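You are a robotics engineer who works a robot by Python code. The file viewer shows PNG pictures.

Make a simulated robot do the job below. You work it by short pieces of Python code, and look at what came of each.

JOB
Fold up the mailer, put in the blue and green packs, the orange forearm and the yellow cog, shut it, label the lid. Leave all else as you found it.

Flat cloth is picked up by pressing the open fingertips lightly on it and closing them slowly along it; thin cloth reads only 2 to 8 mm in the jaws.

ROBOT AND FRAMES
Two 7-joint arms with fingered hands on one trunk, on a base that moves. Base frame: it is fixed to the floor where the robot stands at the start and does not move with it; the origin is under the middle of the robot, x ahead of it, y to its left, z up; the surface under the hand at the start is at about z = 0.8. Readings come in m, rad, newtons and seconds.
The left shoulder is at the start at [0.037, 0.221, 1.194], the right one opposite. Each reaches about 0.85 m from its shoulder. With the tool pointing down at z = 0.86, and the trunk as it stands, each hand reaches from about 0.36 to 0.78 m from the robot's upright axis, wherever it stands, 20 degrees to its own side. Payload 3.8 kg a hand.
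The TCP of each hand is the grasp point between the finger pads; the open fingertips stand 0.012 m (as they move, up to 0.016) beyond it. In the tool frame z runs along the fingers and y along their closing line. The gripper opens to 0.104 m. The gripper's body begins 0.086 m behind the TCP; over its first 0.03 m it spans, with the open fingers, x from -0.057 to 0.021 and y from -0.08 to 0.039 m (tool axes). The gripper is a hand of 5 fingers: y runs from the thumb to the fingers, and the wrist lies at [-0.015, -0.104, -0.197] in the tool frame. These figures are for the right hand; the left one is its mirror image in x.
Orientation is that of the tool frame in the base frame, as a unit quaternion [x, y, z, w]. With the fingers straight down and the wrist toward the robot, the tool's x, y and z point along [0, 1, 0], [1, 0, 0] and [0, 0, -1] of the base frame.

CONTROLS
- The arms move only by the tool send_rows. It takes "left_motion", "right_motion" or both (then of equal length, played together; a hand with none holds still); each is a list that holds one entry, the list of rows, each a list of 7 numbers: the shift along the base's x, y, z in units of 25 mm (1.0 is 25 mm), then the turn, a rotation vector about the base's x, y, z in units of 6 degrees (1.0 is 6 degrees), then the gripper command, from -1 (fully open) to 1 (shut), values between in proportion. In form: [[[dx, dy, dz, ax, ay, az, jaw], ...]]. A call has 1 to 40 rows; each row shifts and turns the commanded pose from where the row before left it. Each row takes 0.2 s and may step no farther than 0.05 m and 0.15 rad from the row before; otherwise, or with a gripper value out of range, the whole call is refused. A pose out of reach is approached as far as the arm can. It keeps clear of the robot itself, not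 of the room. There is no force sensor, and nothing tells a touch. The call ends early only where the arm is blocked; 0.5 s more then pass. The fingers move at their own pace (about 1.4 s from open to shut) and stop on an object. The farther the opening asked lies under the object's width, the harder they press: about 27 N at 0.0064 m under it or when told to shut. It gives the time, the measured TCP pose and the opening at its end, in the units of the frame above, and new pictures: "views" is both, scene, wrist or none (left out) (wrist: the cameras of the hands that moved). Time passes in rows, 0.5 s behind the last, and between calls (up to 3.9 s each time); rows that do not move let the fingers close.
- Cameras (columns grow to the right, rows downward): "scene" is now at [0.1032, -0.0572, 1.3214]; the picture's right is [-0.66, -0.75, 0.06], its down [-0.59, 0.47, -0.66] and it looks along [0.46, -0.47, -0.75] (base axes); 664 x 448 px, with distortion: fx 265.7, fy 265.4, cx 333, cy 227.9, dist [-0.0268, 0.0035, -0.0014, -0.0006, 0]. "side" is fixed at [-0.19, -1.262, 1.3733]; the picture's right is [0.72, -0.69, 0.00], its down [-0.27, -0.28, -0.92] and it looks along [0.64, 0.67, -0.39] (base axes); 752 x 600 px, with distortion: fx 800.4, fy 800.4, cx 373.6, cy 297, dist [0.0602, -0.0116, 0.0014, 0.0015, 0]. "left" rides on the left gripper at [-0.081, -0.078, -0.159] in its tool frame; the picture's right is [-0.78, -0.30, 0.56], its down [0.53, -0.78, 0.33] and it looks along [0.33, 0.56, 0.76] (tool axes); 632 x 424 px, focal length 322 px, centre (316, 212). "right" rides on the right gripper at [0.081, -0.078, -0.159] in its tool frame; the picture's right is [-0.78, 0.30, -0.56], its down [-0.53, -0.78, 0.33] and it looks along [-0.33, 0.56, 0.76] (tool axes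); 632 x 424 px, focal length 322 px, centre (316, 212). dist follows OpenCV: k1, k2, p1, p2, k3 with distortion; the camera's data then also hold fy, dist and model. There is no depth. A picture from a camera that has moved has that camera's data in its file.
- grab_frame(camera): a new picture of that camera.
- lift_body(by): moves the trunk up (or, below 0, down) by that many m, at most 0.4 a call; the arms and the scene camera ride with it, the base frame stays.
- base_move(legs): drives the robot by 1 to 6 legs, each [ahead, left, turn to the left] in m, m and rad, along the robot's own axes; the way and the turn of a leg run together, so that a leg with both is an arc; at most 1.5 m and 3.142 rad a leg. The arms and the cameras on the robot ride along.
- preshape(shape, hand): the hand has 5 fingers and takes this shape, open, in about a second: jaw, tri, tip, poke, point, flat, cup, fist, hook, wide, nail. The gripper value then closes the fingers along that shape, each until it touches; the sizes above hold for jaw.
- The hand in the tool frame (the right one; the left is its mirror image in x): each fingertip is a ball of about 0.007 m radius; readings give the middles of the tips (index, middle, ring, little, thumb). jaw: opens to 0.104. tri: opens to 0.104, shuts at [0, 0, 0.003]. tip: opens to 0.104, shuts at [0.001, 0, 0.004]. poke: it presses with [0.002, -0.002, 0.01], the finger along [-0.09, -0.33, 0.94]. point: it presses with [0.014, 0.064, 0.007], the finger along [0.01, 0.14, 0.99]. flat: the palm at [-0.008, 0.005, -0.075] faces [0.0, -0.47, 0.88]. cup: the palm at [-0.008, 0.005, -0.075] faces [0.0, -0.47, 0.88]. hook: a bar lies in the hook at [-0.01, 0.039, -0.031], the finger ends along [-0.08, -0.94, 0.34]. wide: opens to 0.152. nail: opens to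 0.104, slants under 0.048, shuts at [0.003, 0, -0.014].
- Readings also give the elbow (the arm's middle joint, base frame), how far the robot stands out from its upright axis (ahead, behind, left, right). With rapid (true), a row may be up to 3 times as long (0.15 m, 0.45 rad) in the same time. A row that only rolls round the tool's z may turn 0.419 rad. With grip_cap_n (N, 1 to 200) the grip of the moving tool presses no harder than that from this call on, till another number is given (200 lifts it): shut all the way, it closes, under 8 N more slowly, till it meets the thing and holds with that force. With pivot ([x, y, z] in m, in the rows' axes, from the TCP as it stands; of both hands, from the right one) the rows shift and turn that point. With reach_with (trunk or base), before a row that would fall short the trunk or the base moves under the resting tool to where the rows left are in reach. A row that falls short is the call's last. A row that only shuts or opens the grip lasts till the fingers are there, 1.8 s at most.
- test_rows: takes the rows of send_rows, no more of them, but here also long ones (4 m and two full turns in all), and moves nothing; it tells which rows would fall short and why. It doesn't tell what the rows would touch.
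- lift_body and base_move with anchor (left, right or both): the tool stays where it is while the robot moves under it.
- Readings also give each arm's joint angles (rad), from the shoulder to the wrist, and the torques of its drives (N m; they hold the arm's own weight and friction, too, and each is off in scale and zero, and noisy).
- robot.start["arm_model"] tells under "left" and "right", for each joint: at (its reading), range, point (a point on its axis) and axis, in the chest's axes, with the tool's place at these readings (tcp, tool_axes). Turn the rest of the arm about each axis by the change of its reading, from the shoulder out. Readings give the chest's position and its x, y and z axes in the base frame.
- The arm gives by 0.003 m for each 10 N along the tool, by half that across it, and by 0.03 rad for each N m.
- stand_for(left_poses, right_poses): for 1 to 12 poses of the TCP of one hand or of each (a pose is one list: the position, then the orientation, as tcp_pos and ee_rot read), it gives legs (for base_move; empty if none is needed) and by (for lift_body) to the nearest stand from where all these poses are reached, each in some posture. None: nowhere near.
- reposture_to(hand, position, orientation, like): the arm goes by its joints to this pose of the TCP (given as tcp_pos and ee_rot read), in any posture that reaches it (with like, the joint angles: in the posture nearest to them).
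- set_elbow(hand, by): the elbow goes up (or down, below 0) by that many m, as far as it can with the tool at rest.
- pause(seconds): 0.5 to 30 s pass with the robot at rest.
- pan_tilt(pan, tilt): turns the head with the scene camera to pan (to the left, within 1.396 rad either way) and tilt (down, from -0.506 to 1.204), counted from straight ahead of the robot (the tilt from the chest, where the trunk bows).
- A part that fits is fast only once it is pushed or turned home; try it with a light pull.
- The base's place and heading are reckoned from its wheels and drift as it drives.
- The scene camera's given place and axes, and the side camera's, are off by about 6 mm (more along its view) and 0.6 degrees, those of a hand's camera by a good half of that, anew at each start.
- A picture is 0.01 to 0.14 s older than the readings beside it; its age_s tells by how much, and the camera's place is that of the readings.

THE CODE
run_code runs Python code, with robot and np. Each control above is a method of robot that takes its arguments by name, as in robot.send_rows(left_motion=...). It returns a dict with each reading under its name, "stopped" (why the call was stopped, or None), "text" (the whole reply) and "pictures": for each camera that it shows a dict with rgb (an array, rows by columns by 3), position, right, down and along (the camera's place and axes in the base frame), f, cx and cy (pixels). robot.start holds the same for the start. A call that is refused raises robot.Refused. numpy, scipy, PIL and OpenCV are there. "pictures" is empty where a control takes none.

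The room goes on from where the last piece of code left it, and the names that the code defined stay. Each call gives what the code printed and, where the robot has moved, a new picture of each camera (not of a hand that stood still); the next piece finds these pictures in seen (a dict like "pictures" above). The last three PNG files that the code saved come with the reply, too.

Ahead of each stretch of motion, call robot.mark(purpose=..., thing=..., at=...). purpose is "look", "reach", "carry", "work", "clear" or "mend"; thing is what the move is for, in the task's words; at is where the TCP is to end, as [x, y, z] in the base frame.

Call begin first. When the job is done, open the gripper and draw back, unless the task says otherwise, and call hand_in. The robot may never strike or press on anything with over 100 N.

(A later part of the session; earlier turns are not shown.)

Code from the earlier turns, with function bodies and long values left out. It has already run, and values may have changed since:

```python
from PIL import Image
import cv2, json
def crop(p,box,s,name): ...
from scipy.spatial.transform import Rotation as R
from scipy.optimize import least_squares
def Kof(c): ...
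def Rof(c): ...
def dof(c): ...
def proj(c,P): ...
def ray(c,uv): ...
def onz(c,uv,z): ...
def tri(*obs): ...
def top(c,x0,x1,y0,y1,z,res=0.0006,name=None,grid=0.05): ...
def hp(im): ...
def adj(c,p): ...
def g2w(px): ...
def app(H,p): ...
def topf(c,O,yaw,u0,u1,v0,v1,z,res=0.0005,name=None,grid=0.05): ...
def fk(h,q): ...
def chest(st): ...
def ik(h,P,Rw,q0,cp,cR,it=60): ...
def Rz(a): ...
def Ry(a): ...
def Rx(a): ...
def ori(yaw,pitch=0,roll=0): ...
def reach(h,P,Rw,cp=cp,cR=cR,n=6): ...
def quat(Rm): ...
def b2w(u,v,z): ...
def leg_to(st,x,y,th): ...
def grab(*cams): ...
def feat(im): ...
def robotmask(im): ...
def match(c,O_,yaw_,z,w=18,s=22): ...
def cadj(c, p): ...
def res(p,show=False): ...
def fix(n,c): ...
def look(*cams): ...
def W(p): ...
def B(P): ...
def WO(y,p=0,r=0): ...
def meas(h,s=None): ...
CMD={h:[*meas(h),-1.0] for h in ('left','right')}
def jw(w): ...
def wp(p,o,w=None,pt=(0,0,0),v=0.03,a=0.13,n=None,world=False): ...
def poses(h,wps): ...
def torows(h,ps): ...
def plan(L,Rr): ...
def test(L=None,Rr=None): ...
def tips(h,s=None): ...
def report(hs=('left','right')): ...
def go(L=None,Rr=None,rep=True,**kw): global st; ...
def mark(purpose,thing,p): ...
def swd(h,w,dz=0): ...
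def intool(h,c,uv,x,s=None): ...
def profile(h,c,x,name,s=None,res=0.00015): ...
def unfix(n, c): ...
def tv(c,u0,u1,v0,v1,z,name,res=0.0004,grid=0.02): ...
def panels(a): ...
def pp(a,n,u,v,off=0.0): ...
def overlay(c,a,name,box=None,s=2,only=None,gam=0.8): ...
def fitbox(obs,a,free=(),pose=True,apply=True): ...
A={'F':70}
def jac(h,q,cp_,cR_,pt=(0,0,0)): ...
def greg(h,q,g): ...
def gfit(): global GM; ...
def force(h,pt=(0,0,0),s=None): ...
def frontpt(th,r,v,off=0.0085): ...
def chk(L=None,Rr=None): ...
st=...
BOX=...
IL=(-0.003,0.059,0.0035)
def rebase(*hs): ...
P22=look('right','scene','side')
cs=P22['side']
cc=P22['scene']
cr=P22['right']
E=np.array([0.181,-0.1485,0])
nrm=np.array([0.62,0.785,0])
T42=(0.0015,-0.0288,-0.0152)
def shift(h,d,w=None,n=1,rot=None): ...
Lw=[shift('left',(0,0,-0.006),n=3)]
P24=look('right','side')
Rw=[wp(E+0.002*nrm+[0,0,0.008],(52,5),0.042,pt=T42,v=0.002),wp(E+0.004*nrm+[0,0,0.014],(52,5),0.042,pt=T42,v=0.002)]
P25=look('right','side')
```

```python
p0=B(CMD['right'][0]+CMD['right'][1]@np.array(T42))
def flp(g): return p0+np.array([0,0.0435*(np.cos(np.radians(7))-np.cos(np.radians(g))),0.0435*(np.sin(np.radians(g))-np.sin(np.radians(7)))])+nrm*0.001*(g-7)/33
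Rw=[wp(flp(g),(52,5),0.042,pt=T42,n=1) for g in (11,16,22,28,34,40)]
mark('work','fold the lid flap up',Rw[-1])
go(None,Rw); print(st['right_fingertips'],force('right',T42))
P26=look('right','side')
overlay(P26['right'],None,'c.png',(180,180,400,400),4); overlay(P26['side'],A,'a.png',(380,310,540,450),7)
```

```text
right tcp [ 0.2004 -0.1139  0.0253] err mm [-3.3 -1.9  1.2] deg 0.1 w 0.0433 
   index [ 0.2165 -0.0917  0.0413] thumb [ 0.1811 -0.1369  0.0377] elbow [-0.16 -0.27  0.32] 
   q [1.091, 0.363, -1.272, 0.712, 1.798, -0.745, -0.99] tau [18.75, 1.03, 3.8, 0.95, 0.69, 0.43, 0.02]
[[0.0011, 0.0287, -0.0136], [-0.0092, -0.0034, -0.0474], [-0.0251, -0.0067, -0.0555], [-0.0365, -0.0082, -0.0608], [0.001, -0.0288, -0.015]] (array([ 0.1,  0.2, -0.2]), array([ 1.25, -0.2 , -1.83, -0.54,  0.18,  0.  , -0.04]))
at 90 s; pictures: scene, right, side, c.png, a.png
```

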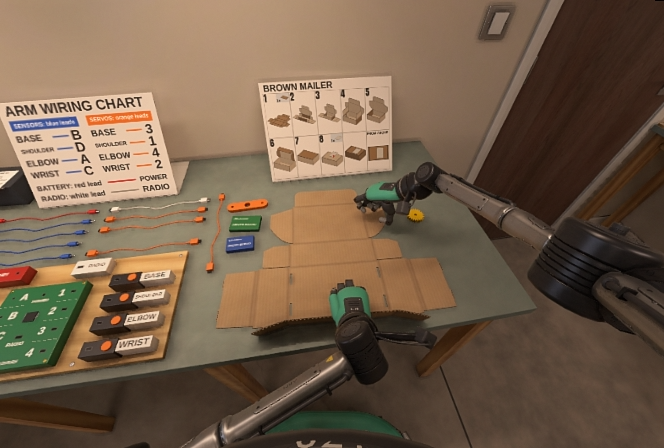

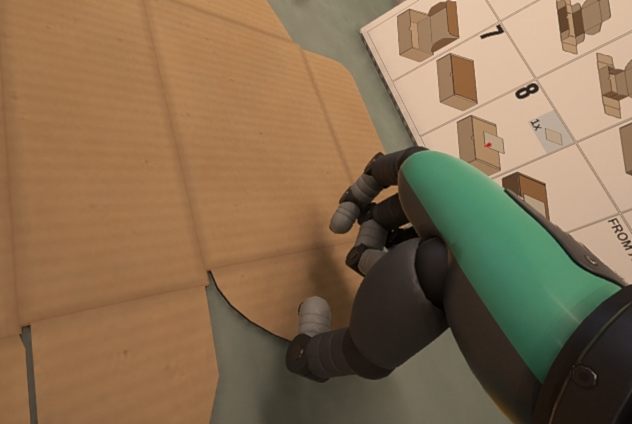

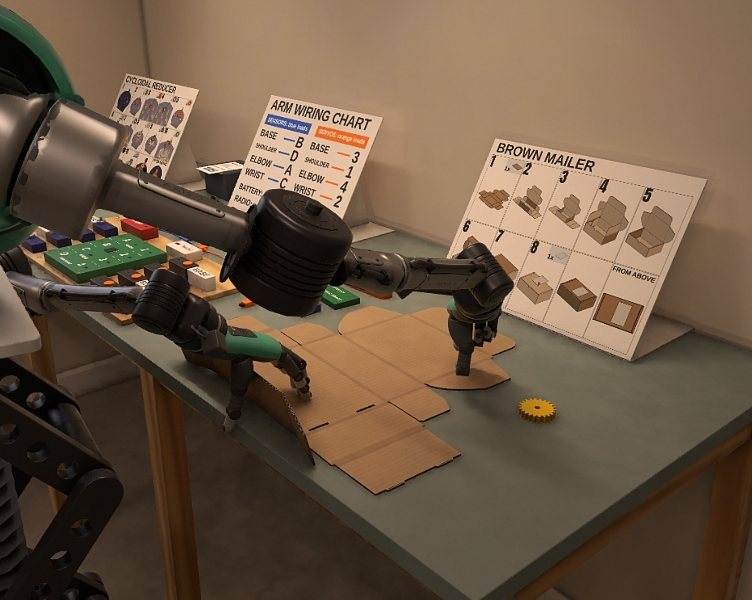

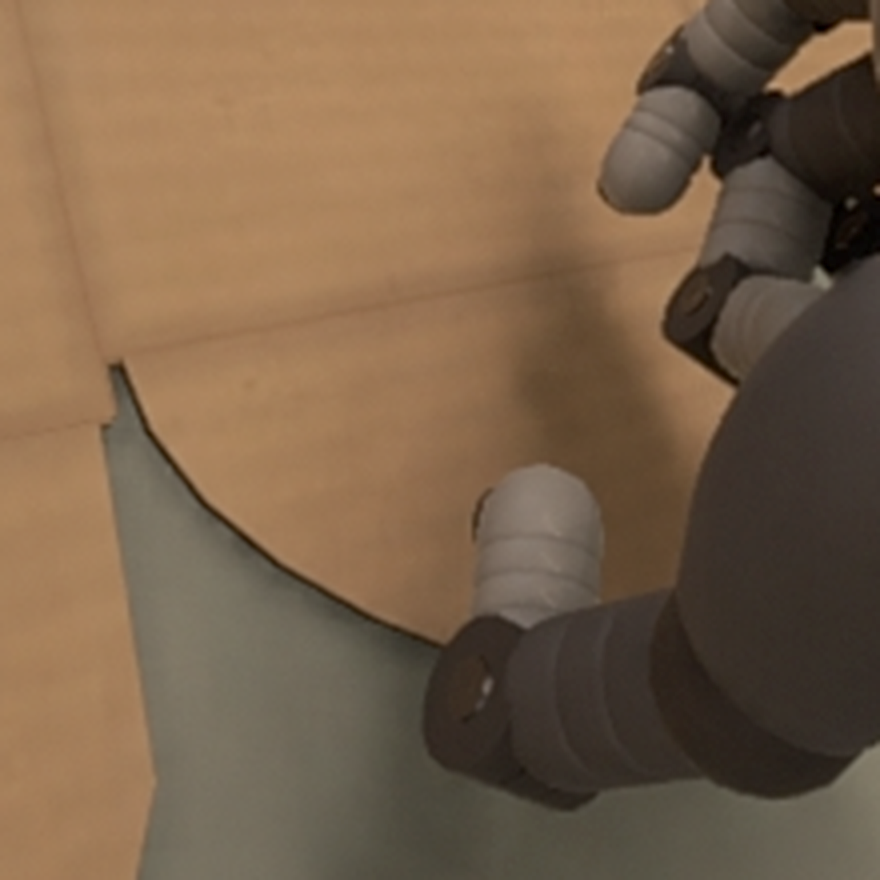

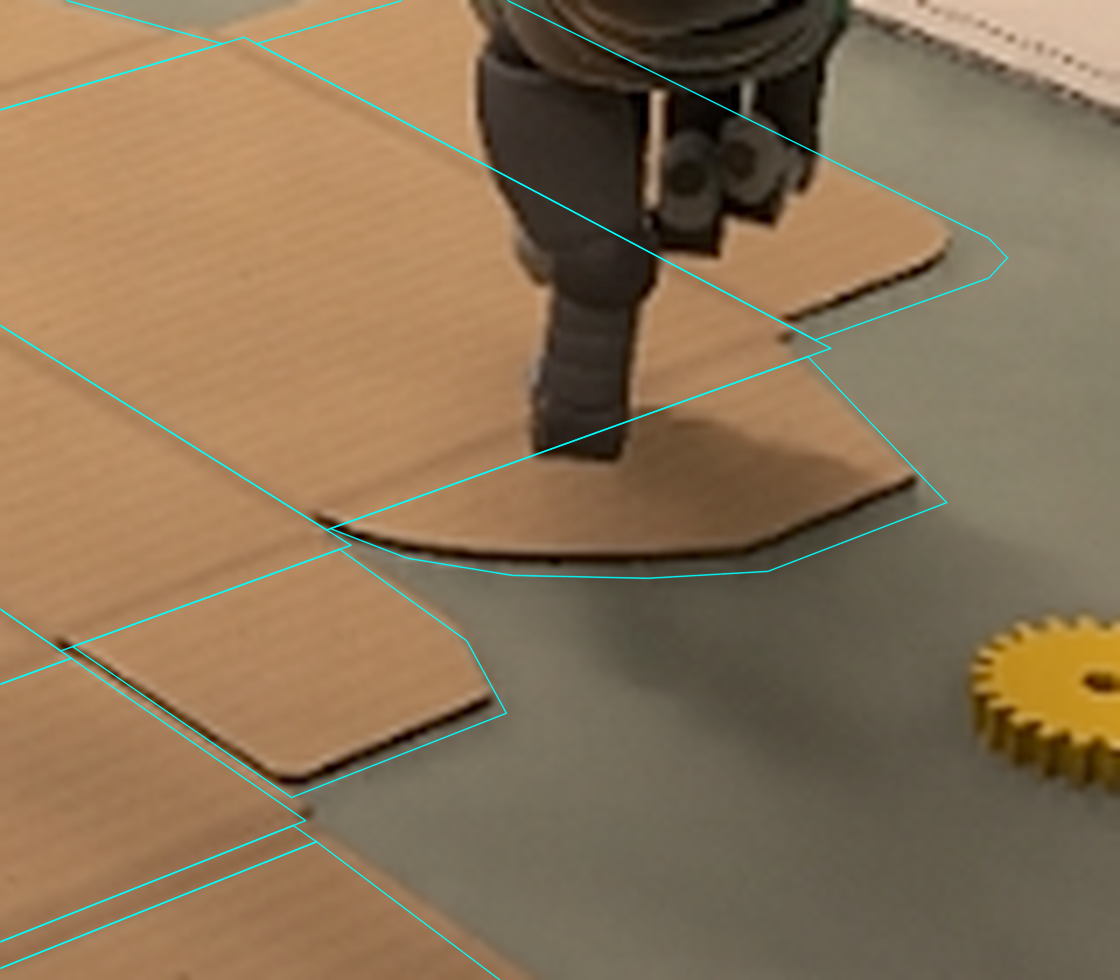

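```python
cs=P26['side']; cc=P26['scene'] if 'scene' in P26 else look('scene')['scene']
fitbox([(cs,(461.5,455),'iR',.068,-.272),(cs,(375,494),'iR',-.068,-.272),(cs,(380+915/7,310+478/7),'flR',.263,-.171),(cs,(380+491/7,310+698/7),'eBR',.131,-.183),(cc,(216.5,327),'iL',-.068,.272),(cc,(456,307),'iR',-.068,-.272)],A,[])
def handsph(h,w,shape='jaw'):
    t=np.clip(w/0.104,0,1); mix=lambda a,b: np.array(a)*(1-t)+np.array(b)*t; ch={}
    for n,x,dz in (('index',0.006,0),('middle',-0.011,0.001),('ring',-0.028,-0.003),('little',-0.044,-0.017)):
        if shape=='nail' and n!='index':
            dz={'middle':0,'ring':-0.008,'little':-0.014}[n]; x={'middle':-0.009,'ring':-0.025,'little':-0.039}[n]
            ch[n]=[((x,-0.004,-0.047+dz),.007),((x,0.007,-0.034+dz),.007),((x-0.002,0.034,-0.036+dz),.008),((x-0.004,0.028,-0.082),.01)]
        elif shape=='nail' and w<0.06:
            y=w/2+0.007; ch[n]=[((0.002,y,-0.013),.007),((0.004,y+0.017,-0.02),.007),((0.006,y*0.5+0.04,-0.044),.008),((0.008,0.028,-0.082),.01)]
        else:
            ch[n]=[(mix((x,0.007,0.004+dz),(x,0.059,0.003+dz)),.007),(mix((x,0.014,-0.017+dz),(x,0.061,-0.018+dz)),.007),(mix((x,0.028,-0.037+dz),(x,0.056,-0.042+dz)),.008),((x*1.05+0.002,0.028,-0.082+dz*0.5),.01)]
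    if shape=='nail' and w<0.06:
        y=-(w/2+0.008); ch['thumb']=[((0.002,y,-0.015),.0075),((0.002,y-0.02,-0.025),.009),((0.002,y*0.5-0.033,-0.054),.01),((0.002,-0.035,-0.1),.019)]
    else: ch['thumb']=[(mix((0,-0.008,0.003),(0,-0.059,0.002)),.0075),(mix((0,-0.016,-0.02),(0,-0.056,-0.022)),.009),(mix((0.002,-0.03,-0.048),(0.002,-0.048,-0.052)),.01),((0.002,-0.035,-0.1),.019)]
    for k,x in enumerate((0.005,-0.018,-0.04)): ch['palm%d'%k]=[((x,0.02,-0.092),.016),((x*0.7-0.005,-0.04,-0.122),.022)]
    ch['wrist']=[((-0.015,-0.062,-0.142),.036),((-0.015,-0.104,-0.197),.042)]
    ch['cam']=[((0.081,-0.078,-0.159),.022),((0.03,-0.09,-0.175),.01)]
    C=[];r=[];nm=[]
    for n,c in ch.items():
        for i in range(len(c)-1):
            for s_ in np.linspace(0,1,4)[:(4 if i==len(c)-2 else 3)]:
                C.append(np.array(c[i][0])*(1-s_)+np.array(c[i+1][0])*s_); r.append(c[i][1]*(1-s_)+c[i+1][1]*s_); nm.append(n+('_tip' if i==0 and s_<0.5 and n[:4] not in('palm','wris','cam') else ''))
    C=np.array(C)
    if h=='left': C[:,0]*=-1
    return C,np.array(r),np.array(nm)
def polydist(P,poly):
    n=np.cross(poly[1]-poly[0],poly[-1]-poly[0]); n/=np.linalg.norm(n); d=(P-poly[0])@n; Q=P-np.outer(d,n)
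    a=poly; b=np.roll(poly,-1,0); e=b-a
    sg=np.einsum('pkj,j->pk',np.cross(e[None],Q[:,None]-a[None]),n); ins=(sg>=-1e-5).all(1)|(sg<=1e-5).all(1)
    t=np.clip(np.einsum('pkj,kj->pk',P[:,None]-a[None],e)/(e*e).sum(1),0,1); de=np.linalg.norm(P[:,None]-(a[None]+t[...,None]*e[None]),axis=2).min(1)
    return np.where(ins,np.abs(d),de)
def clear(h,P,Rm,w,a,shape='jaw',thr=0.004,pn=None):
    C,r,nm=handsph(h,w,shape); X=B(P+C@Rm.T); out={}
    def put(k,d):
        for n in set(nm[d<thr]): out[(k,str(n))]=round(float(d[nm==n].min())*1000)
    put('table',X[:,2]-r)
    for k,poly in (pn or panels(a)).items():
        if k[0]=='T' or k[:4]=='slot' or np.abs(poly[:,2]).max()<0.003: continue
        if k=='F': poly=poly[[0,1,5,6]]
        put(k,polydist(X,poly)-r-0.001)
    return out
def clw(h,w_,a,shape='jaw',thr=0.004,pn=None): return clear(h,w_['P']-w_['R']@w_['pt'],w_['R'],(1-w_['j'])/2*0.104,a,shape,thr,pn)
def drawhand(c,h,name,shape,box=None,s=2):
    overlay(c,None,name,box,s,gam=0.6); im=np.array(Image.open(name)); box=box or (0,0); P,Rm=meas(h); C,r,nm=handsph(h,st[h+'_grip_width'],shape); X=P+C@Rm.T
    for x,rr in zip(X,r):
        uv=(proj(c,x)-box[:2])*s; dd=(x-c['position'])@np.array(c['along'])
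        if dd>0.03: cv2.circle(im,tuple(int(k) for k in uv),int(rr*c['f']/dd*s),(0,255,255),1)
    Image.fromarray(im).save(name)
drawhand(cs,'left','a.png','jaw',(120,250,360,450),5); drawhand(cc,'right','b.png','nail',(330,150,480,250),7)
```

```text
shift [-0.0043  0.0004] turn 1.69 {} res [0.5 0.9 0.8 0.2 1.4 1.4]
at 92 s; pictures: a.png, b.png
```

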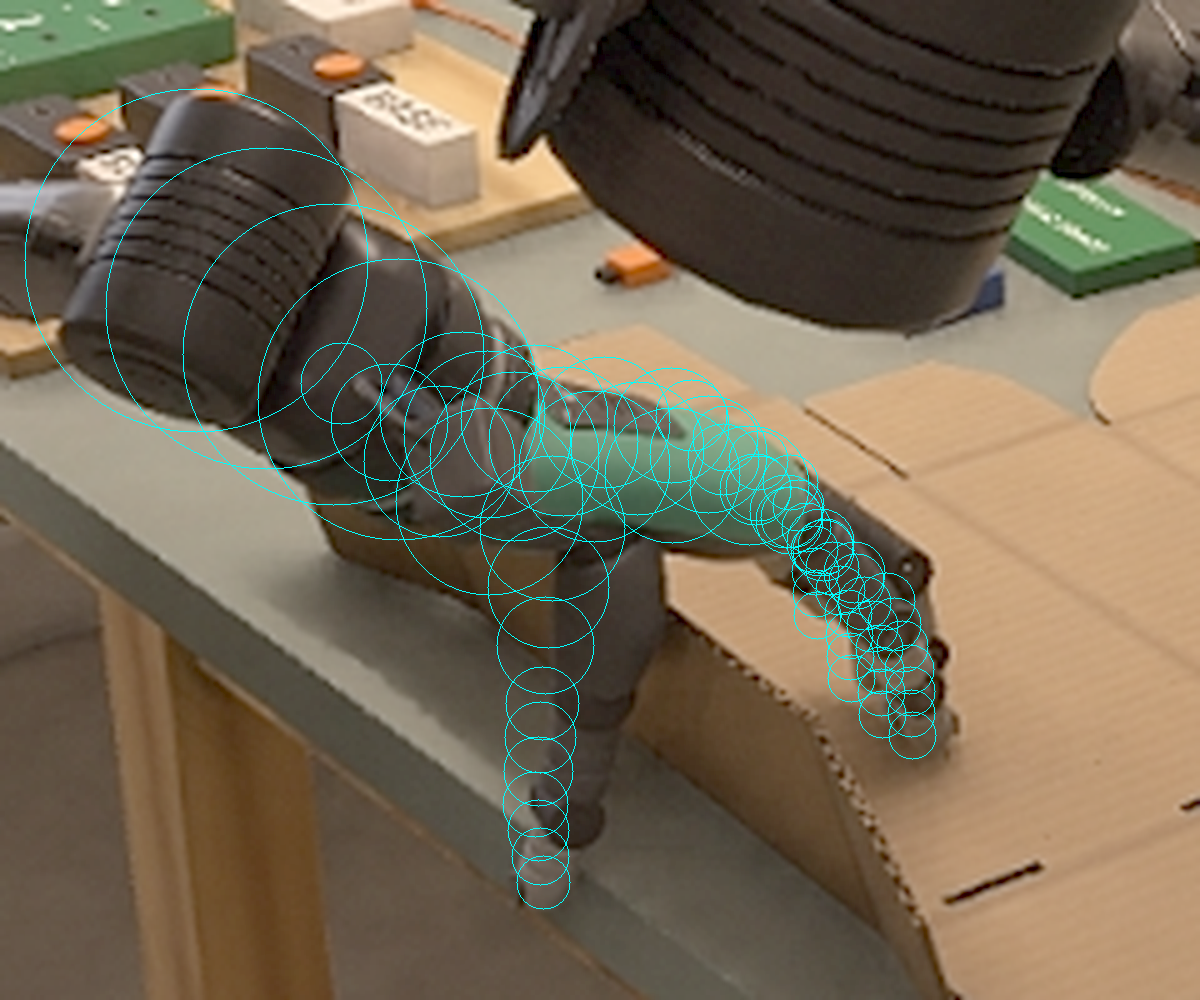

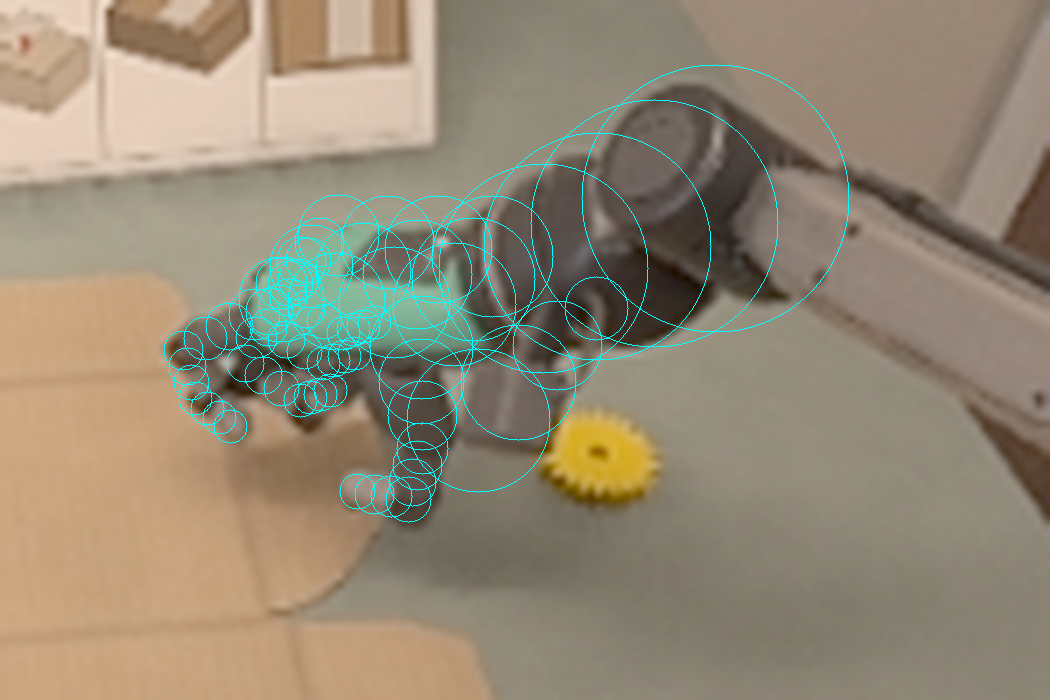

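```python
def HS(az,tilt,el,h='right'):
    M0=np.array([[0,1,0],[0,0,1],[1,0,0.]])   # columns x,y,z = up, +u, +v
    M=Rz(az-90)@Rx(-tilt)@Ry(-el)@M0
    if h=='left': M=np.diag([1,-1,1.])@M@np.diag([-1,1,1.])
    return Rz(BOX['yaw'])@M
def backpt(th,r,v,off=0.008):
    t=np.radians(th); return (0.074+r*np.cos(t)+off*np.sin(t),v,0.001+r*np.sin(t)-off*np.cos(t))
def IT(w,h='right'): return (0.006 if h=='right' else -0.006,w/2+0.007,0.004)
cp,cR=chest(st); q=np.array(st['right_joint angles'])
plan_b=[(40,98,10,-62,0.05),(55,100,16,-42,0.045),(70,102,24,-22,0.04),(90,104,32,2,0.035),(110,104,38,22,0.03),(128,102,42,38,0.025),(142,100,46,50,0.02)]
for th,az,ti,el,w in plan_b:
    w_=wp(backpt(th,0.062,-0.085),HS(az,ti,el),w,pt=IT(w)); P=w_['P']-w_['R']@w_['pt']
    q,e=ik('right',P,w_['R'],q,cp,cR)
    print(th,q.round(2),round(e,3),B(cp+cR@fk('right',q)[2][3]).round(2),'wrist',B(cp+cR@fk('right',q)[2][5]).round(2),clw('right',w_,dict(B=th,F=80),thr=0.001))
```

```text
40 [ 0.95  0.65 -1.29  1.06  2.11 -0.91  0.98] 0.0 [-0.23 -0.34  0.31] wrist [ 0.07 -0.27  0.18] {('B', 'index_tip'): 0, ('B', 'ring_tip'): -7, ('B', 'middle_tip'): -3, ('B', 'ring'): -5, ('B', 'middle'): -1, ('B', 'little_tip'): -5, ('eBR', 'index'): 1, ('eBR', 'little'): -9, ('eBR', 'ring'): -9, ('eBR', 'palm1'): -3, ('eBR', 'middle'): -8, ('eBR', 'little_tip'): -6, ('eBR', 'palm2'): 1}
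55 [ 0.84  0.75 -1.22  1.25  2.09 -0.72  0.66] 0.0 [-0.26 -0.36  0.3 ] wrist [ 0.03 -0.28  0.17] {('B', 'index_tip'): 0, ('B', 'ring_tip'): -4, ('B', 'ring'): -1, ('B', 'middle_tip'): -2, ('B', 'little_tip'): -3, ('eBR', 'little'): -7, ('eBR', 'ring'): -10, ('eBR', 'palm1'): -3, ('eBR', 'middle'): -3, ('eBR', 'little_tip'): -5, ('eBR', 'palm2'): -6}
70 [ 0.72  0.79 -1.09  1.33  2.11 -0.64  0.22] 0.0 [-0.28 -0.37  0.29] wrist [ 0.01 -0.28  0.17] {('B', 'ring_tip'): 1, ('B', 'middle_tip'): 0, ('B', 'index_tip'): 0, ('eBR', 'palm2'): -5, ('flR', 'palm0'): 1}
90 [ 0.57  0.75 -0.89  1.29  2.22 -0.75 -0.4 ] 0.0 [-0.3  -0.36  0.27] wrist [ 0.   -0.29  0.15] {('B', 'index_tip'): 0}
110 [ 0.52  0.69 -0.78  1.22  2.26 -0.92 -0.85] 0.0 [-0.3  -0.35  0.25] wrist [ 0.   -0.31  0.13] {('B', 'index_tip'): 0}
128 [ 0.5   0.64 -0.73  1.16  2.27 -1.05 -1.15] 0.0 [-0.3  -0.34  0.24] wrist [ 0.   -0.31  0.12] {('B', 'index_tip'): 0}
142 [ 0.5   0.62 -0.72  1.12  2.25 -1.12 -1.34] 0.0 [-0.3  -0.33  0.24] wrist [ 0.01 -0.31  0.12] {('B', 'index_tip'): 0, ('eBR', 'thumb'): -7}
at 92 s; pictures: none, as the robot has not moved
```

```python
def lifted(h,F=70):
    a=dict(F=F,B=4,lid=5,tuck=2,eFR=-17,eFL=-17,oL=-2,oR=-2); pn=panels(a); piv=np.array([-0.074,0,0.001])
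    for s_ in np.arange(0,40,0.1):
        Rm=Ry(s_); out={k:(v-piv)@Rm.T+piv+[0,0,h] for k,v in pn.items() if k[0]!='T'}
        if out['tuck'][:,2].min()<=0.001: break
    return out,s_
for h in (0.11,0.13):
    pn,s_=lifted(h); print(h,s_,pn['B'][:2].round(3),pn['tuck'][3].round(3))
    for az,ti,el,w,z in [(95,6,-65,0.07,0.036),(95,4,-72,0.08,0.03),(95,8,-55,0.09,0.045)]:
        for v in (-0.2,-0.15,-0.09):
            w_=wp((0.125,v,z),HS(az,ti,el),w,pt=IT(w)); print(' ',el,v,clw('right',w_,None,thr=0.001,pn=pn))
        q,e=ik('right',w_['P']-w_['R']@w_['pt'],w_['R'],[0.95,0.65,-1.29,1.06,2.11,-0.91,0.98],cp,cR); print('   q',q.round(2),round(e,4))
print(B(onz(cs,(537.5,407.5),BOX['o'][2]+0.012)))
```

```text
0.11 20.1 [[ 0.065 -0.113  0.06 ]
 [ 0.137 -0.113  0.039]] [ 0.346 -0.085  0.001]
  -65 -0.2 {}
  -65 -0.15 {('eBR', 'index'): -1, ('eBR', 'index_tip'): -2}
  -65 -0.09 {('B', 'index'): -1, ('B', 'index_tip'): -2, ('eBR', 'index'): -7, ('eBR', 'ring'): -4, ('eBR', 'palm1'): -10, ('eBR', 'middle'): -8, ('eBR', 'palm2'): -7, ('oR', 'palm2'): -2, ('sR', 'palm2'): -1, ('iR', 'palm2'): -1}
   q [ 0.93  0.69 -1.27  1.11  2.16 -0.91  1.04] 0.0
  -72 -0.2 {}
  -72 -0.15 {}
  -72 -0.09 {('eBR', 'index'): -7, ('eBR', 'ring'): -4, ('eBR', 'palm1'): -10, ('eBR', 'middle'): -9, ('eBR', 'palm2'): -8, ('oR', 'palm2'): 0, ('sR', 'palm2'): 1, ('iR', 'palm2'): 1}
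   q [ 0.96  0.64 -1.29  1.01  2.18 -1.02  1.11] 0.0
  -55 -0.2 {}
  -55 -0.15 {('eBR', 'middle'): -1, ('eBR', 'index'): -5, ('eBR', 'index_tip'): -6}
  -55 -0.09 {('B', 'index'): -5, ('B', 'index_tip'): -6, ('eBR', 'index'): -4, ('eBR', 'little'): -2, ('eBR', 'ring'): -8, ('eBR', 'middle'): -6, ('eBR', 'palm2'): -10, ('oR', 'palm2'): -4, ('sR', 'palm2'): -1}
   q [ 0.87  0.79 -1.24  1.28  2.13 -0.77  0.94] 0.0001
0.13 22.900000000000002 [[ 0.062 -0.113  0.073]
 [ 0.133 -0.113  0.049]] [ 0.341 -0.085  0.   ]
  -65 -0.2 {}
  -65 -0.15 {}
  -65 -0.09 {('eBR', 'index'): -7, ('eBR', 'palm0'): -5, ('eBR', 'palm1'): -12, ('eBR', 'middle'): -6, ('eBR', 'palm2'): -4, ('oR', 'palm2'): -1, ('sR', 'palm2'): 0, ('iR', 'palm2'): -1}
   q [ 0.93  0.69 -1.27  1.11  2.16 -0.91  1.04] 0.0
  -72 -0.2 {}
  -72 -0.15 {}
  -72 -0.09 {('eBR', 'index'): -5, ('eBR', 'palm0'): -7, ('eBR', 'palm1'): -11, ('eBR', 'middle'): -4, ('eBR', 'palm2'): -4, ('oR', 'palm2'): -1}
   q [ 0.96  0.64 -1.29  1.01  2.18 -1.02  1.11] 0.0
  -55 -0.2 {}
  -55 -0.15 {('eBR', 'index'): -1, ('eBR', 'index_tip'): -2, ('iR', 'palm2'): -4}
  -55 -0.09 {('B', 'index'): -3, ('B', 'index_tip'): -2, ('lid', 'index'): -1, ('lid', 'index_tip'): 0, ('eBR', 'index'): -8, ('eBR', 'ring'): -6, ('eBR', 'palm1'): -8, ('eBR', 'middle'): -9, ('eBR', 'palm2'): -5, ('flR', 'index'): 0, ('oR', 'palm2'): -7, ('sR', 'palm2'): -8, ('iR', 'palm2'): -8}
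   q [ 0.87  0.79 -1.24  1.28  2.13 -0.77  0.94] 0.0001
[ 0.2169 -0.2628  0.012 ]
at 92 s; pictures: none, as the robot has not moved
```

```python
import itertools
def score(th,az,ti,el,w,v,r=0.063):
    w_=wp(backpt(th,r,v),HS(az,ti,el),w,pt=IT(w)); P=w_['P']-w_['R']@w_['pt']; C,rr,nm=handsph('right',w); X=B(P+C@w_['R'].T)
    t=np.radians(th); n=np.array([np.sin(t),0,-np.cos(t)]); pn=PN[th]; m=(X[:,2]-rr).min()-0.002
    for k in ('B','eBR','flR','lid'):
        d=polydist(X,pn[k])-rr-0.001; d[(nm=='index_tip')]=1
        if k=='B': d=d+0.004
        m=min(m,d.min())
    return m
PN={th:panels(dict(B=th,lid=-2)) for th in (40,50,60,75,90)}
for th in PN:
    best=sorted([(round(score(th,az,ti,el,w,-0.097),4),az,ti,el,w) for az in (95,105,115) for ti in (10,20,30,40) for el in range(th-90,th-90+41,10) for w in (0.025,0.04)],reverse=True)[:5]; print(th,best)
```

```text
40 [(np.float64(0.0021), 115, 20, -50, 0.04), (np.float64(0.0021), 115, 20, -50, 0.025), (np.float64(-0.0006), 105, 20, -50, 0.025), (np.float64(-0.0028), 95, 30, -30, 0.025), (np.float64(-0.0035), 105, 30, -40, 0.025)]
50 [(np.float64(0.0037), 115, 20, -40, 0.04), (np.float64(0.0037), 115, 20, -40, 0.025), (np.float64(0.0012), 105, 20, -40, 0.04), (np.float64(0.0012), 105, 20, -40, 0.025), (np.float64(0.0004), 115, 20, -30, 0.04)]
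60 [(np.float64(0.0048), 115, 20, -30, 0.04), (np.float64(0.0047), 115, 20, -30, 0.025), (np.float64(0.0044), 115, 20, -20, 0.04), (np.float64(0.0043), 115, 20, -20, 0.025), (np.float64(0.0043), 105, 20, -20, 0.04)]
75 [(np.float64(0.0086), 115, 20, -5, 0.025), (np.float64(0.0081), 115, 20, -5, 0.04), (np.float64(0.008), 115, 20, 5, 0.04), (np.float64(0.0071), 115, 30, -5, 0.025), (np.float64(0.0068), 115, 30, -5, 0.04)]
90 [(np.float64(0.0089), 115, 20, 10, 0.04), (np.float64(0.0088), 115, 30, 10, 0.04), (np.float64(0.0084), 115, 30, 20, 0.04), (np.float64(0.008), 115, 40, 10, 0.025), (np.float64(0.0078), 115, 30, 10, 0.025)]
at 92 s; pictures: none, as the robot has not moved
```

```python
A.update(F=80,eFR=-15,eFL=-15)
def pathclear(h,wps,a,shape='jaw',thr=0.002,pn=None,extra=()):
    for i,(P,Rm,j) in enumerate(poses(h,wps)):
        c=clear(h,P,Rm,(1-j)/2*0.104,a,shape,thr,pn)
        C,r,nm=handsph(h,(1-j)/2*0.104,shape); X=B(P+C@Rm.T)
        for n_,p_,rr in extra:
            d=np.linalg.norm(X-np.array(p_),axis=1)-r-rr
            if d.min()<thr: c[n_]=round(d.min()*1000)
        if c: print(h,i,c)
COG=[('cog',(0.217,-0.263,-0.01),0.034)]
Rw=[wp((0.16,-0.17,0.08),(50,5,25),0.06),wp((0.12,-0.225,0.085),HS(100,25,-25),0.07),wp((0.122,-0.235,0.045),HS(103,8,-62),0.07,pt=IT(0.07))]
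Lw=[wp((-0.076,-0.036,0.02),(0,5),0.104,v=0.012),wp((-0.084,-0.036,0.053),(0,7),0.07,v=0.012)]
pathclear('right',Rw,A,'jaw',extra=COG)
if chk(Lw,Rw):
    mark('reach','mailer front wall and back wall',Rw[-1])
    go(Lw,Rw)
    st=robot.preshape(shape='jaw',hand='right'); CMD['right'][2]=-1.0
    P27=look()
    overlay(P27['left'],A,'a.png'); overlay(P27['side'],A,'b.png',(180,250,580,520),3)
```

```text
20 rows: ok
left tcp [-0.0832 -0.0364  0.0518] err mm [ 0.8 -0.4 -1.2] deg 0.3 w 0.0693 
   index [-0.0402 -0.0423  0.0534] thumb [-0.1254 -0.0367  0.0434] elbow [-0.33  0.28  0.17] 
   q [0.124, 0.129, -1.063, 1.958, -0.562, -1.552, 1.093] tau [5.12, -4.89, 1.18, 7.07, -0.7, 0.5, 0.14]
right tcp [ 0.0952 -0.2409  0.0805] err mm [-2.3 -1.   1. ] deg 0.2 w 0.0699 
   index [ 0.1154 -0.2402  0.0437] thumb [ 0.0744 -0.2383  0.1177] elbow [-0.21 -0.35  0.32] 
   q [1.03, 0.653, -1.216, 0.581, 2.236, -1.363, 0.585] tau [16.16, 5.22, 3.39, 0.61, 0.99, -0.29, 0.04]
at 101 s; pictures: scene, right, left, side, a.png, b.png
```

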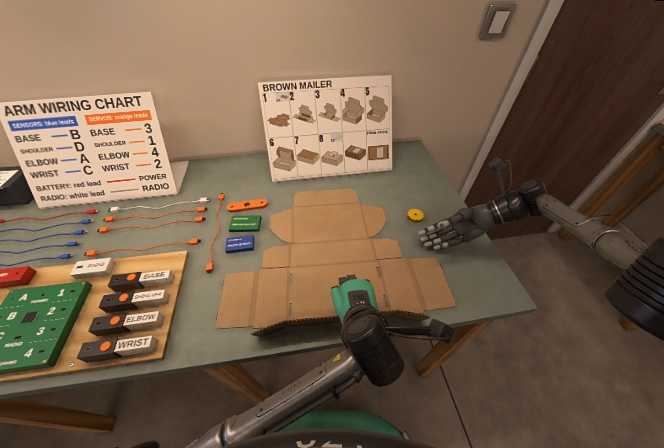

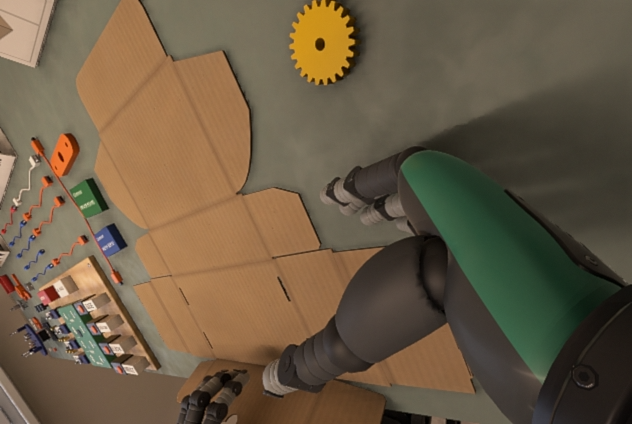

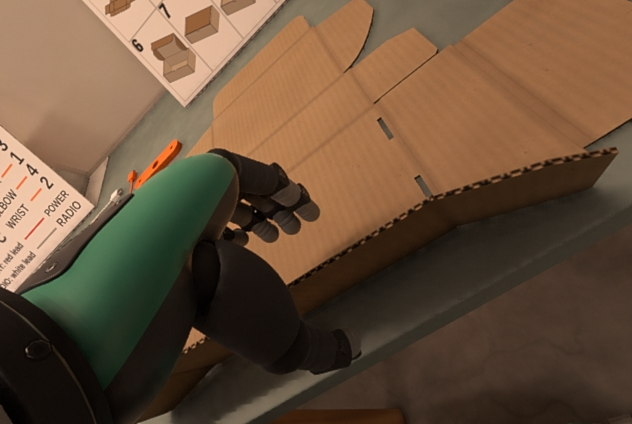

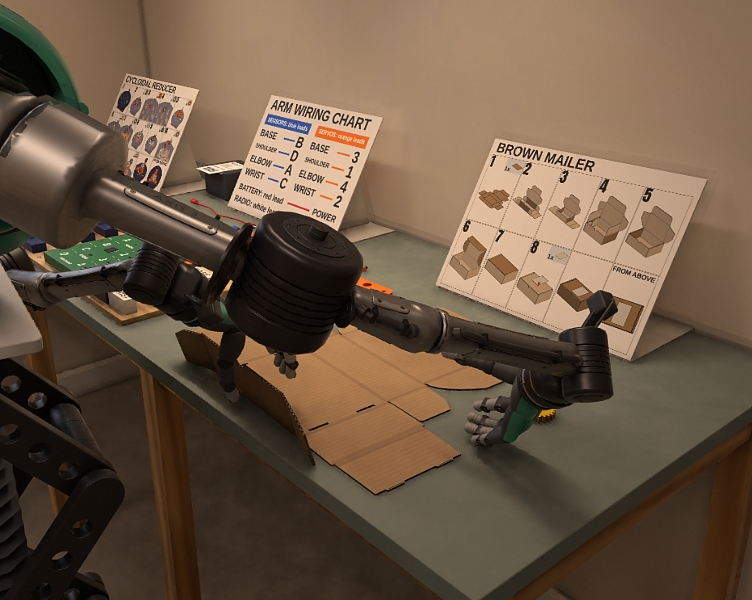

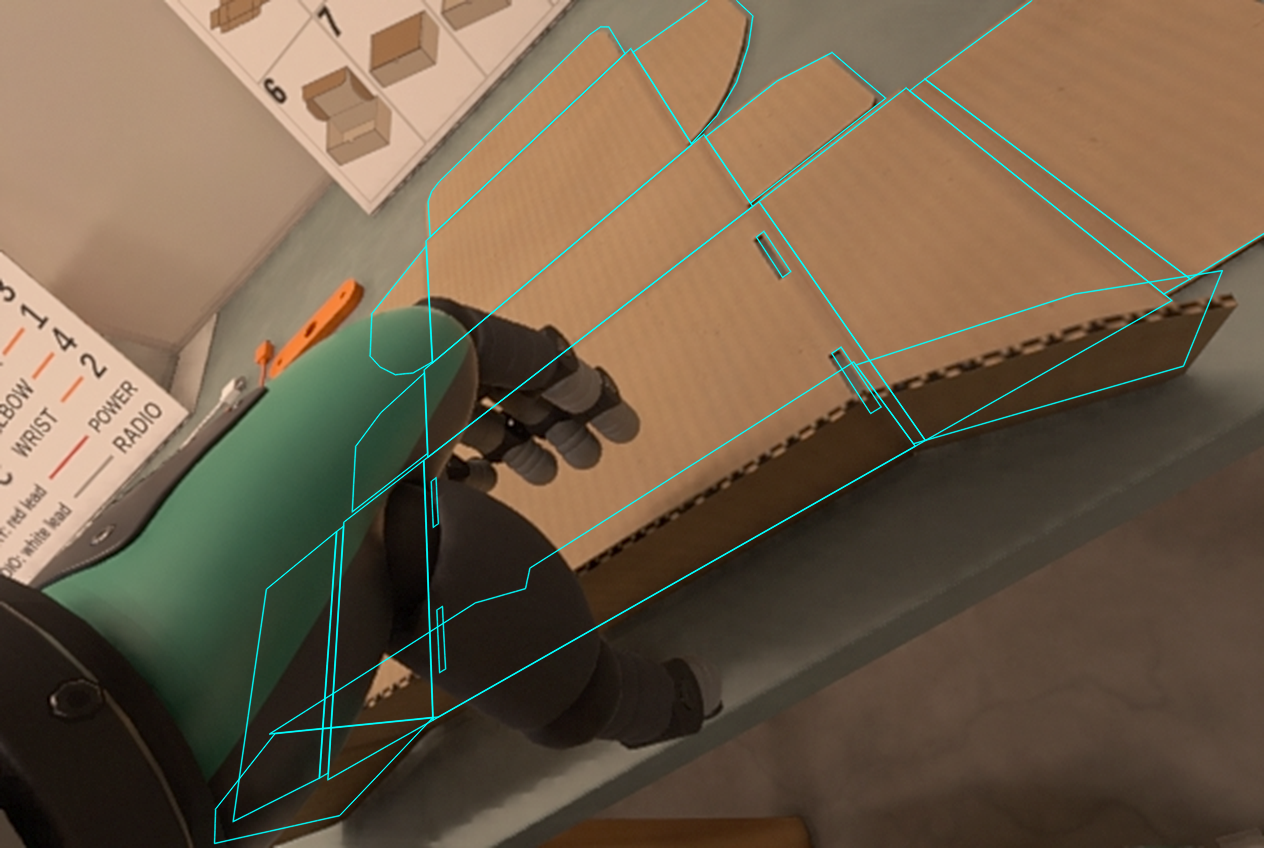

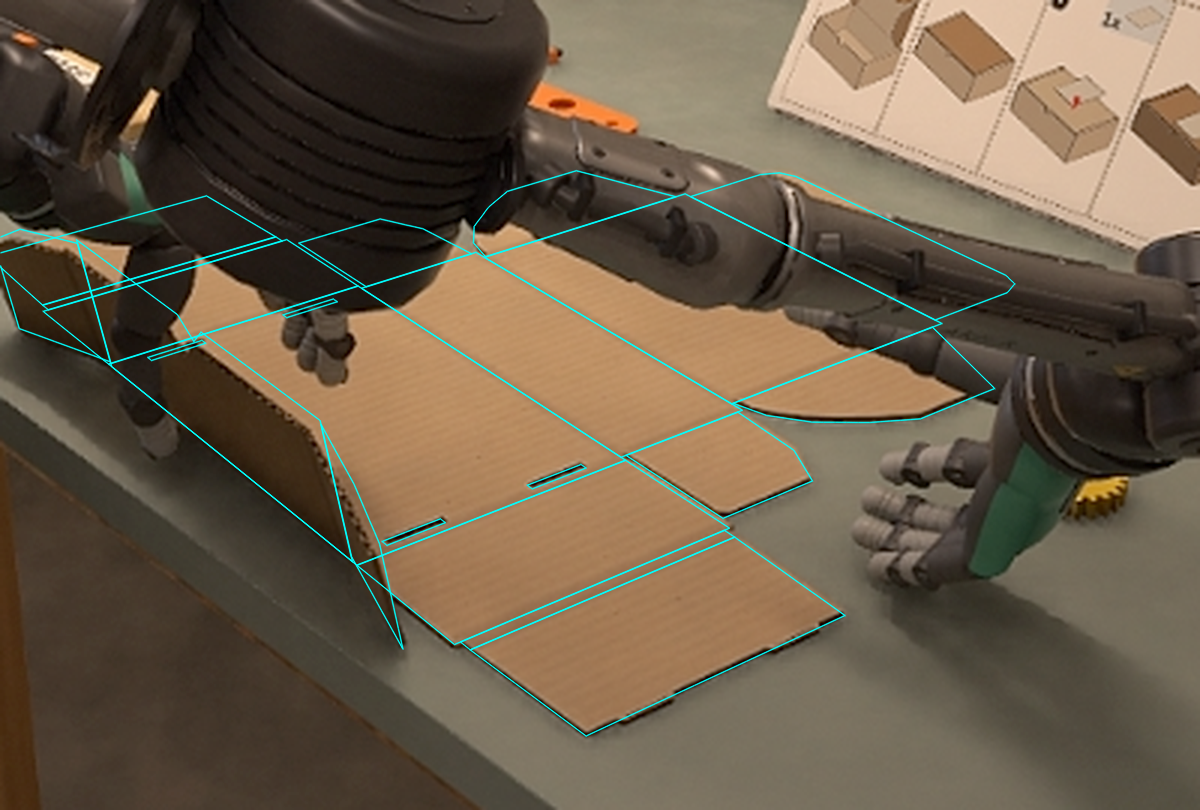

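```python
Lw=[wp((-0.0865,-0.036,0.053),(0,11),0.03,n=3),wp((-0.0865,-0.036,0.053),(0,11),0.0,n=1),3]
Rw=[wp((0.128,-0.235,0.045),HS(103,8,-62),0.065,pt=IT(0.065),n=3)]
mark('work','take the mailer by its front wall',Lw[1])
go(Lw,Rw); print(st['left_fingertips'])
Lw=[wp((-0.080,-0.036,0.10),(0,6),0.0,v=0.012),wp((-0.068,-0.036,0.183),(0,-4),0.0,v=0.016)]
if chk(Lw):
    mark('carry','lift the mailer to get under its back wall',Lw[-1])
    go(Lw); print(st['left_fingertips'])
    P28=look()
```

```text
left tcp [-0.0858 -0.0354  0.0526] err mm [ 0.7  0.6 -0.4] deg 0.6 w 0.0 
   index [-0.0806 -0.0429  0.0489] thumb [-0.0935 -0.0365  0.0494] elbow [-0.33  0.28  0.16] 
   q [0.113, 0.148, -1.103, 1.962, -0.635, -1.529, 1.134] tau [4.67, -4.13, 1.42, 7.49, -0.79, 0.49, 0.26]
right tcp [ 0.1006 -0.2418  0.0789] err mm [-4.  -1.9  1.6] deg 0.1 w 0.0662 
   index [ 0.1239 -0.2369  0.0472] thumb [ 0.0808 -0.2389  0.1131] elbow [-0.2  -0.33  0.33] 
   q [1.054, 0.583, -1.216, 0.452, 2.229, -1.401, 0.543] tau [16.77, 4.28, 2.87, 0.21, 1.02, -0.4, 0.04]
[[-0.0075, 0.0044, 0.0046], [0.0101, 0.0041, 0.0031], [0.0279, 0.0031, 0.0005], [0.0428, 0.0008, -0.013], [-0.0012, -0.0082, 0.0017]]
10 rows: ok
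left tcp [-0.0679 -0.035   0.1813] err mm [ 0.1  1.  -1.7] deg 0.6 w 0.0 
   index [-0.0627 -0.0408  0.1774] thumb [-0.0762 -0.0362  0.1802] elbow [-0.26  0.22  0.19] 
   q [0.389, -0.045, -0.916, 2.079, -0.26, -2.009, 0.876] tau [8.51, -6.3, 2.3, 5.41, -0.39, 0.56, 0.15]
[[-0.0058, 0.0055, 0.0034], [0.0098, 0.0044, 0.0041], [0.0273, 0.0009, 0.0003], [0.0425, -0.0005, -0.0132], [-0.0012, -0.0082, 0.0017]]
at 106 s; pictures: scene, right, left, side
```

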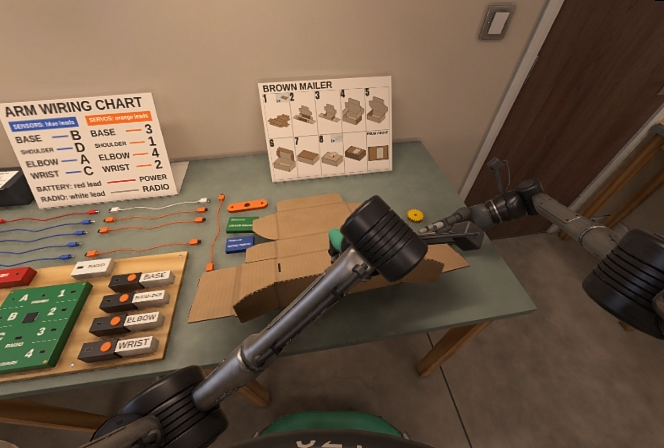

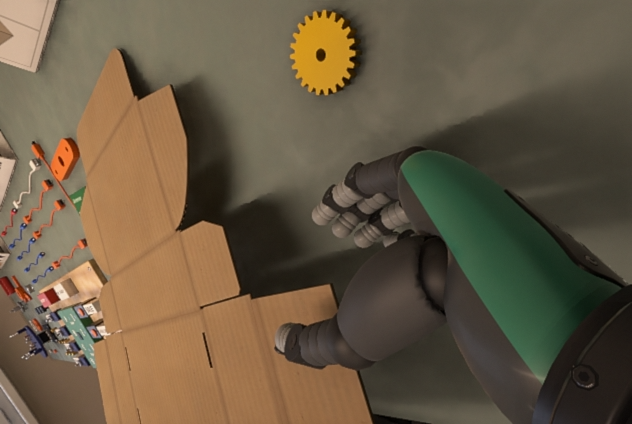

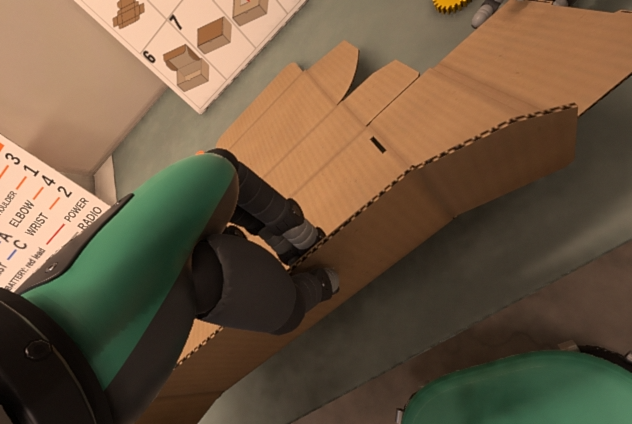

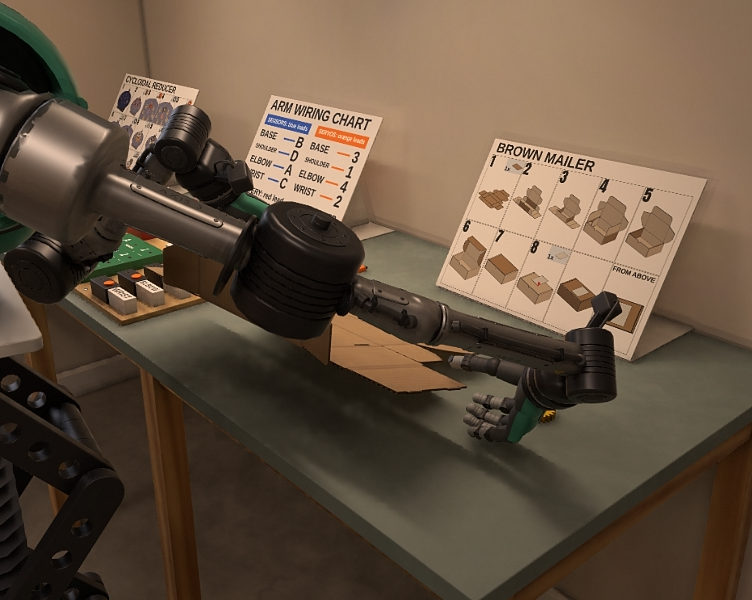

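```python
def xf(pn,p):
    Rm=R.from_rotvec(p[3:6]).as_matrix(); return {k:v@Rm.T+p[:3] for k,v in pn.items() if k[0]!='T'}
def fit6(obs,a,free,p0=None):
    def f(p):
        aa=dict(a); aa.update({k:p[6+i] for i,k in enumerate(free)}); pn=panels(aa); r=[]; Rm=R.from_rotvec(p[3:6]).as_matrix()
        for c,uv,n,u,v in obs: r+=list(proj(c,W(Rm@(pn['T'+n]@np.array([u,v,0.001,1]))[:3]+p[:3]))-np.array(uv))
        return np.r_[r,[(p[6+i]-a.get(k,0))*0.1 for i,k in enumerate(free)]]
    s_=least_squares(f,np.r_[np.zeros(6) if p0 is None else p0,[a.get(k,0.) for k in free]],x_scale=np.r_[[.01]*3,[.03]*3,np.ones(len(free))*3]); p=s_.x
    aa=dict(a); aa.update({k:float(p[6+i]) for i,k in enumerate(free)})
    print('t',p[:3],'rot',np.degrees(p[3:6]).round(1),{k:round(aa[k],1) for k in free},'res',np.linalg.norm(s_.fun[:2*len(obs)].reshape(-1,2),axis=1).round(1))
    return p[:6],aa
def overlay_pn(c,pn,name,box=None,s=2,gam=0.8):
    overlay(c,None,name,box,s,gam=gam); im=np.array(Image.open(name)); box=box or (0,0)
    for n,P in pn.items():
        if n[0]=='T': continue
        P=np.vstack([P,P[:1]]); Q=np.concatenate([np.linspace(P[i],P[i+1],6) for i in range(len(P)-1)]); uv=proj(c,W(Q))
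        if (uv<-5000).any(): continue
        cv2.polylines(im,[np.round(((uv+0.5-box[:2])*s-0.5)*8).astype(np.int32)],False,(0,255,255),1,cv2.LINE_AA,3)
    Image.fromarray(im).save(name)
cr,cl,cc,cs=P28['right'],P28['left'],P28['scene'],P28['side']
obs=[(cr,(330,284),'iR',.068,-.272),(cr,(172,84),'flR',.263,-.171),(cr,(223,225),'eBR',.131,-.183),(cr,(208,349),'base',.0395,-.109),(cr,(179,231),'B',.149,-.108),(cl,(378,145),'base',.0395,-.109),(cl,(357,47),'flR',.212,-.171),(cc,(188,321),'iL',-.068,.272),(cc,(469,266),'iR',-.068,-.272),(cs,(467,388),'iR',.068,-.272),(cl,(413,166),'F',-.149,-.113),(cl,(454,218),'F',-.076,-.113)]
p6,AL=fit6([o for o in obs if o[3]!=.212],dict(F=70,B=4,lid=5,tuck=2,eFR=-17,eFL=-17,oL=-2,oR=-2),['F','B','lid','oR'],[0,0,0.1,0,0.35,0])
PL=xf(panels(AL),p6); print(PL['B'],PL['eBR'],PL['tuck'][3:5])
overlay_pn(cr,PL,'a.png'); overlay_pn(cl,PL,'b.png')
```

```text
t [-0.0081  0.0097  0.1034] rot [-0.1 18.7  7.3] {'F': 78.5, 'B': -0.2, 'lid': 3.7, 'oR': 0.2} res [1.3 0.9 1.1 3.  1.4 2.1 2.7 0.9 1.6 1.3 1.3]
[[ 0.0758 -0.0932  0.0785]
 [ 0.1462 -0.0839  0.0543]
 [ 0.118   0.1403  0.0586]
 [ 0.0477  0.131   0.0828]] [[ 0.0786 -0.0928  0.0775]
 [ 0.0874 -0.1623  0.0762]
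 [ 0.138  -0.1556  0.0588]
 [ 0.1461 -0.1283  0.0554]
 [ 0.1434 -0.0843  0.0553]] [[ 0.3472 -0.0294  0.0017]
 [ 0.326   0.1392  0.0049]]
at 106 s; pictures: a.png, b.png
```

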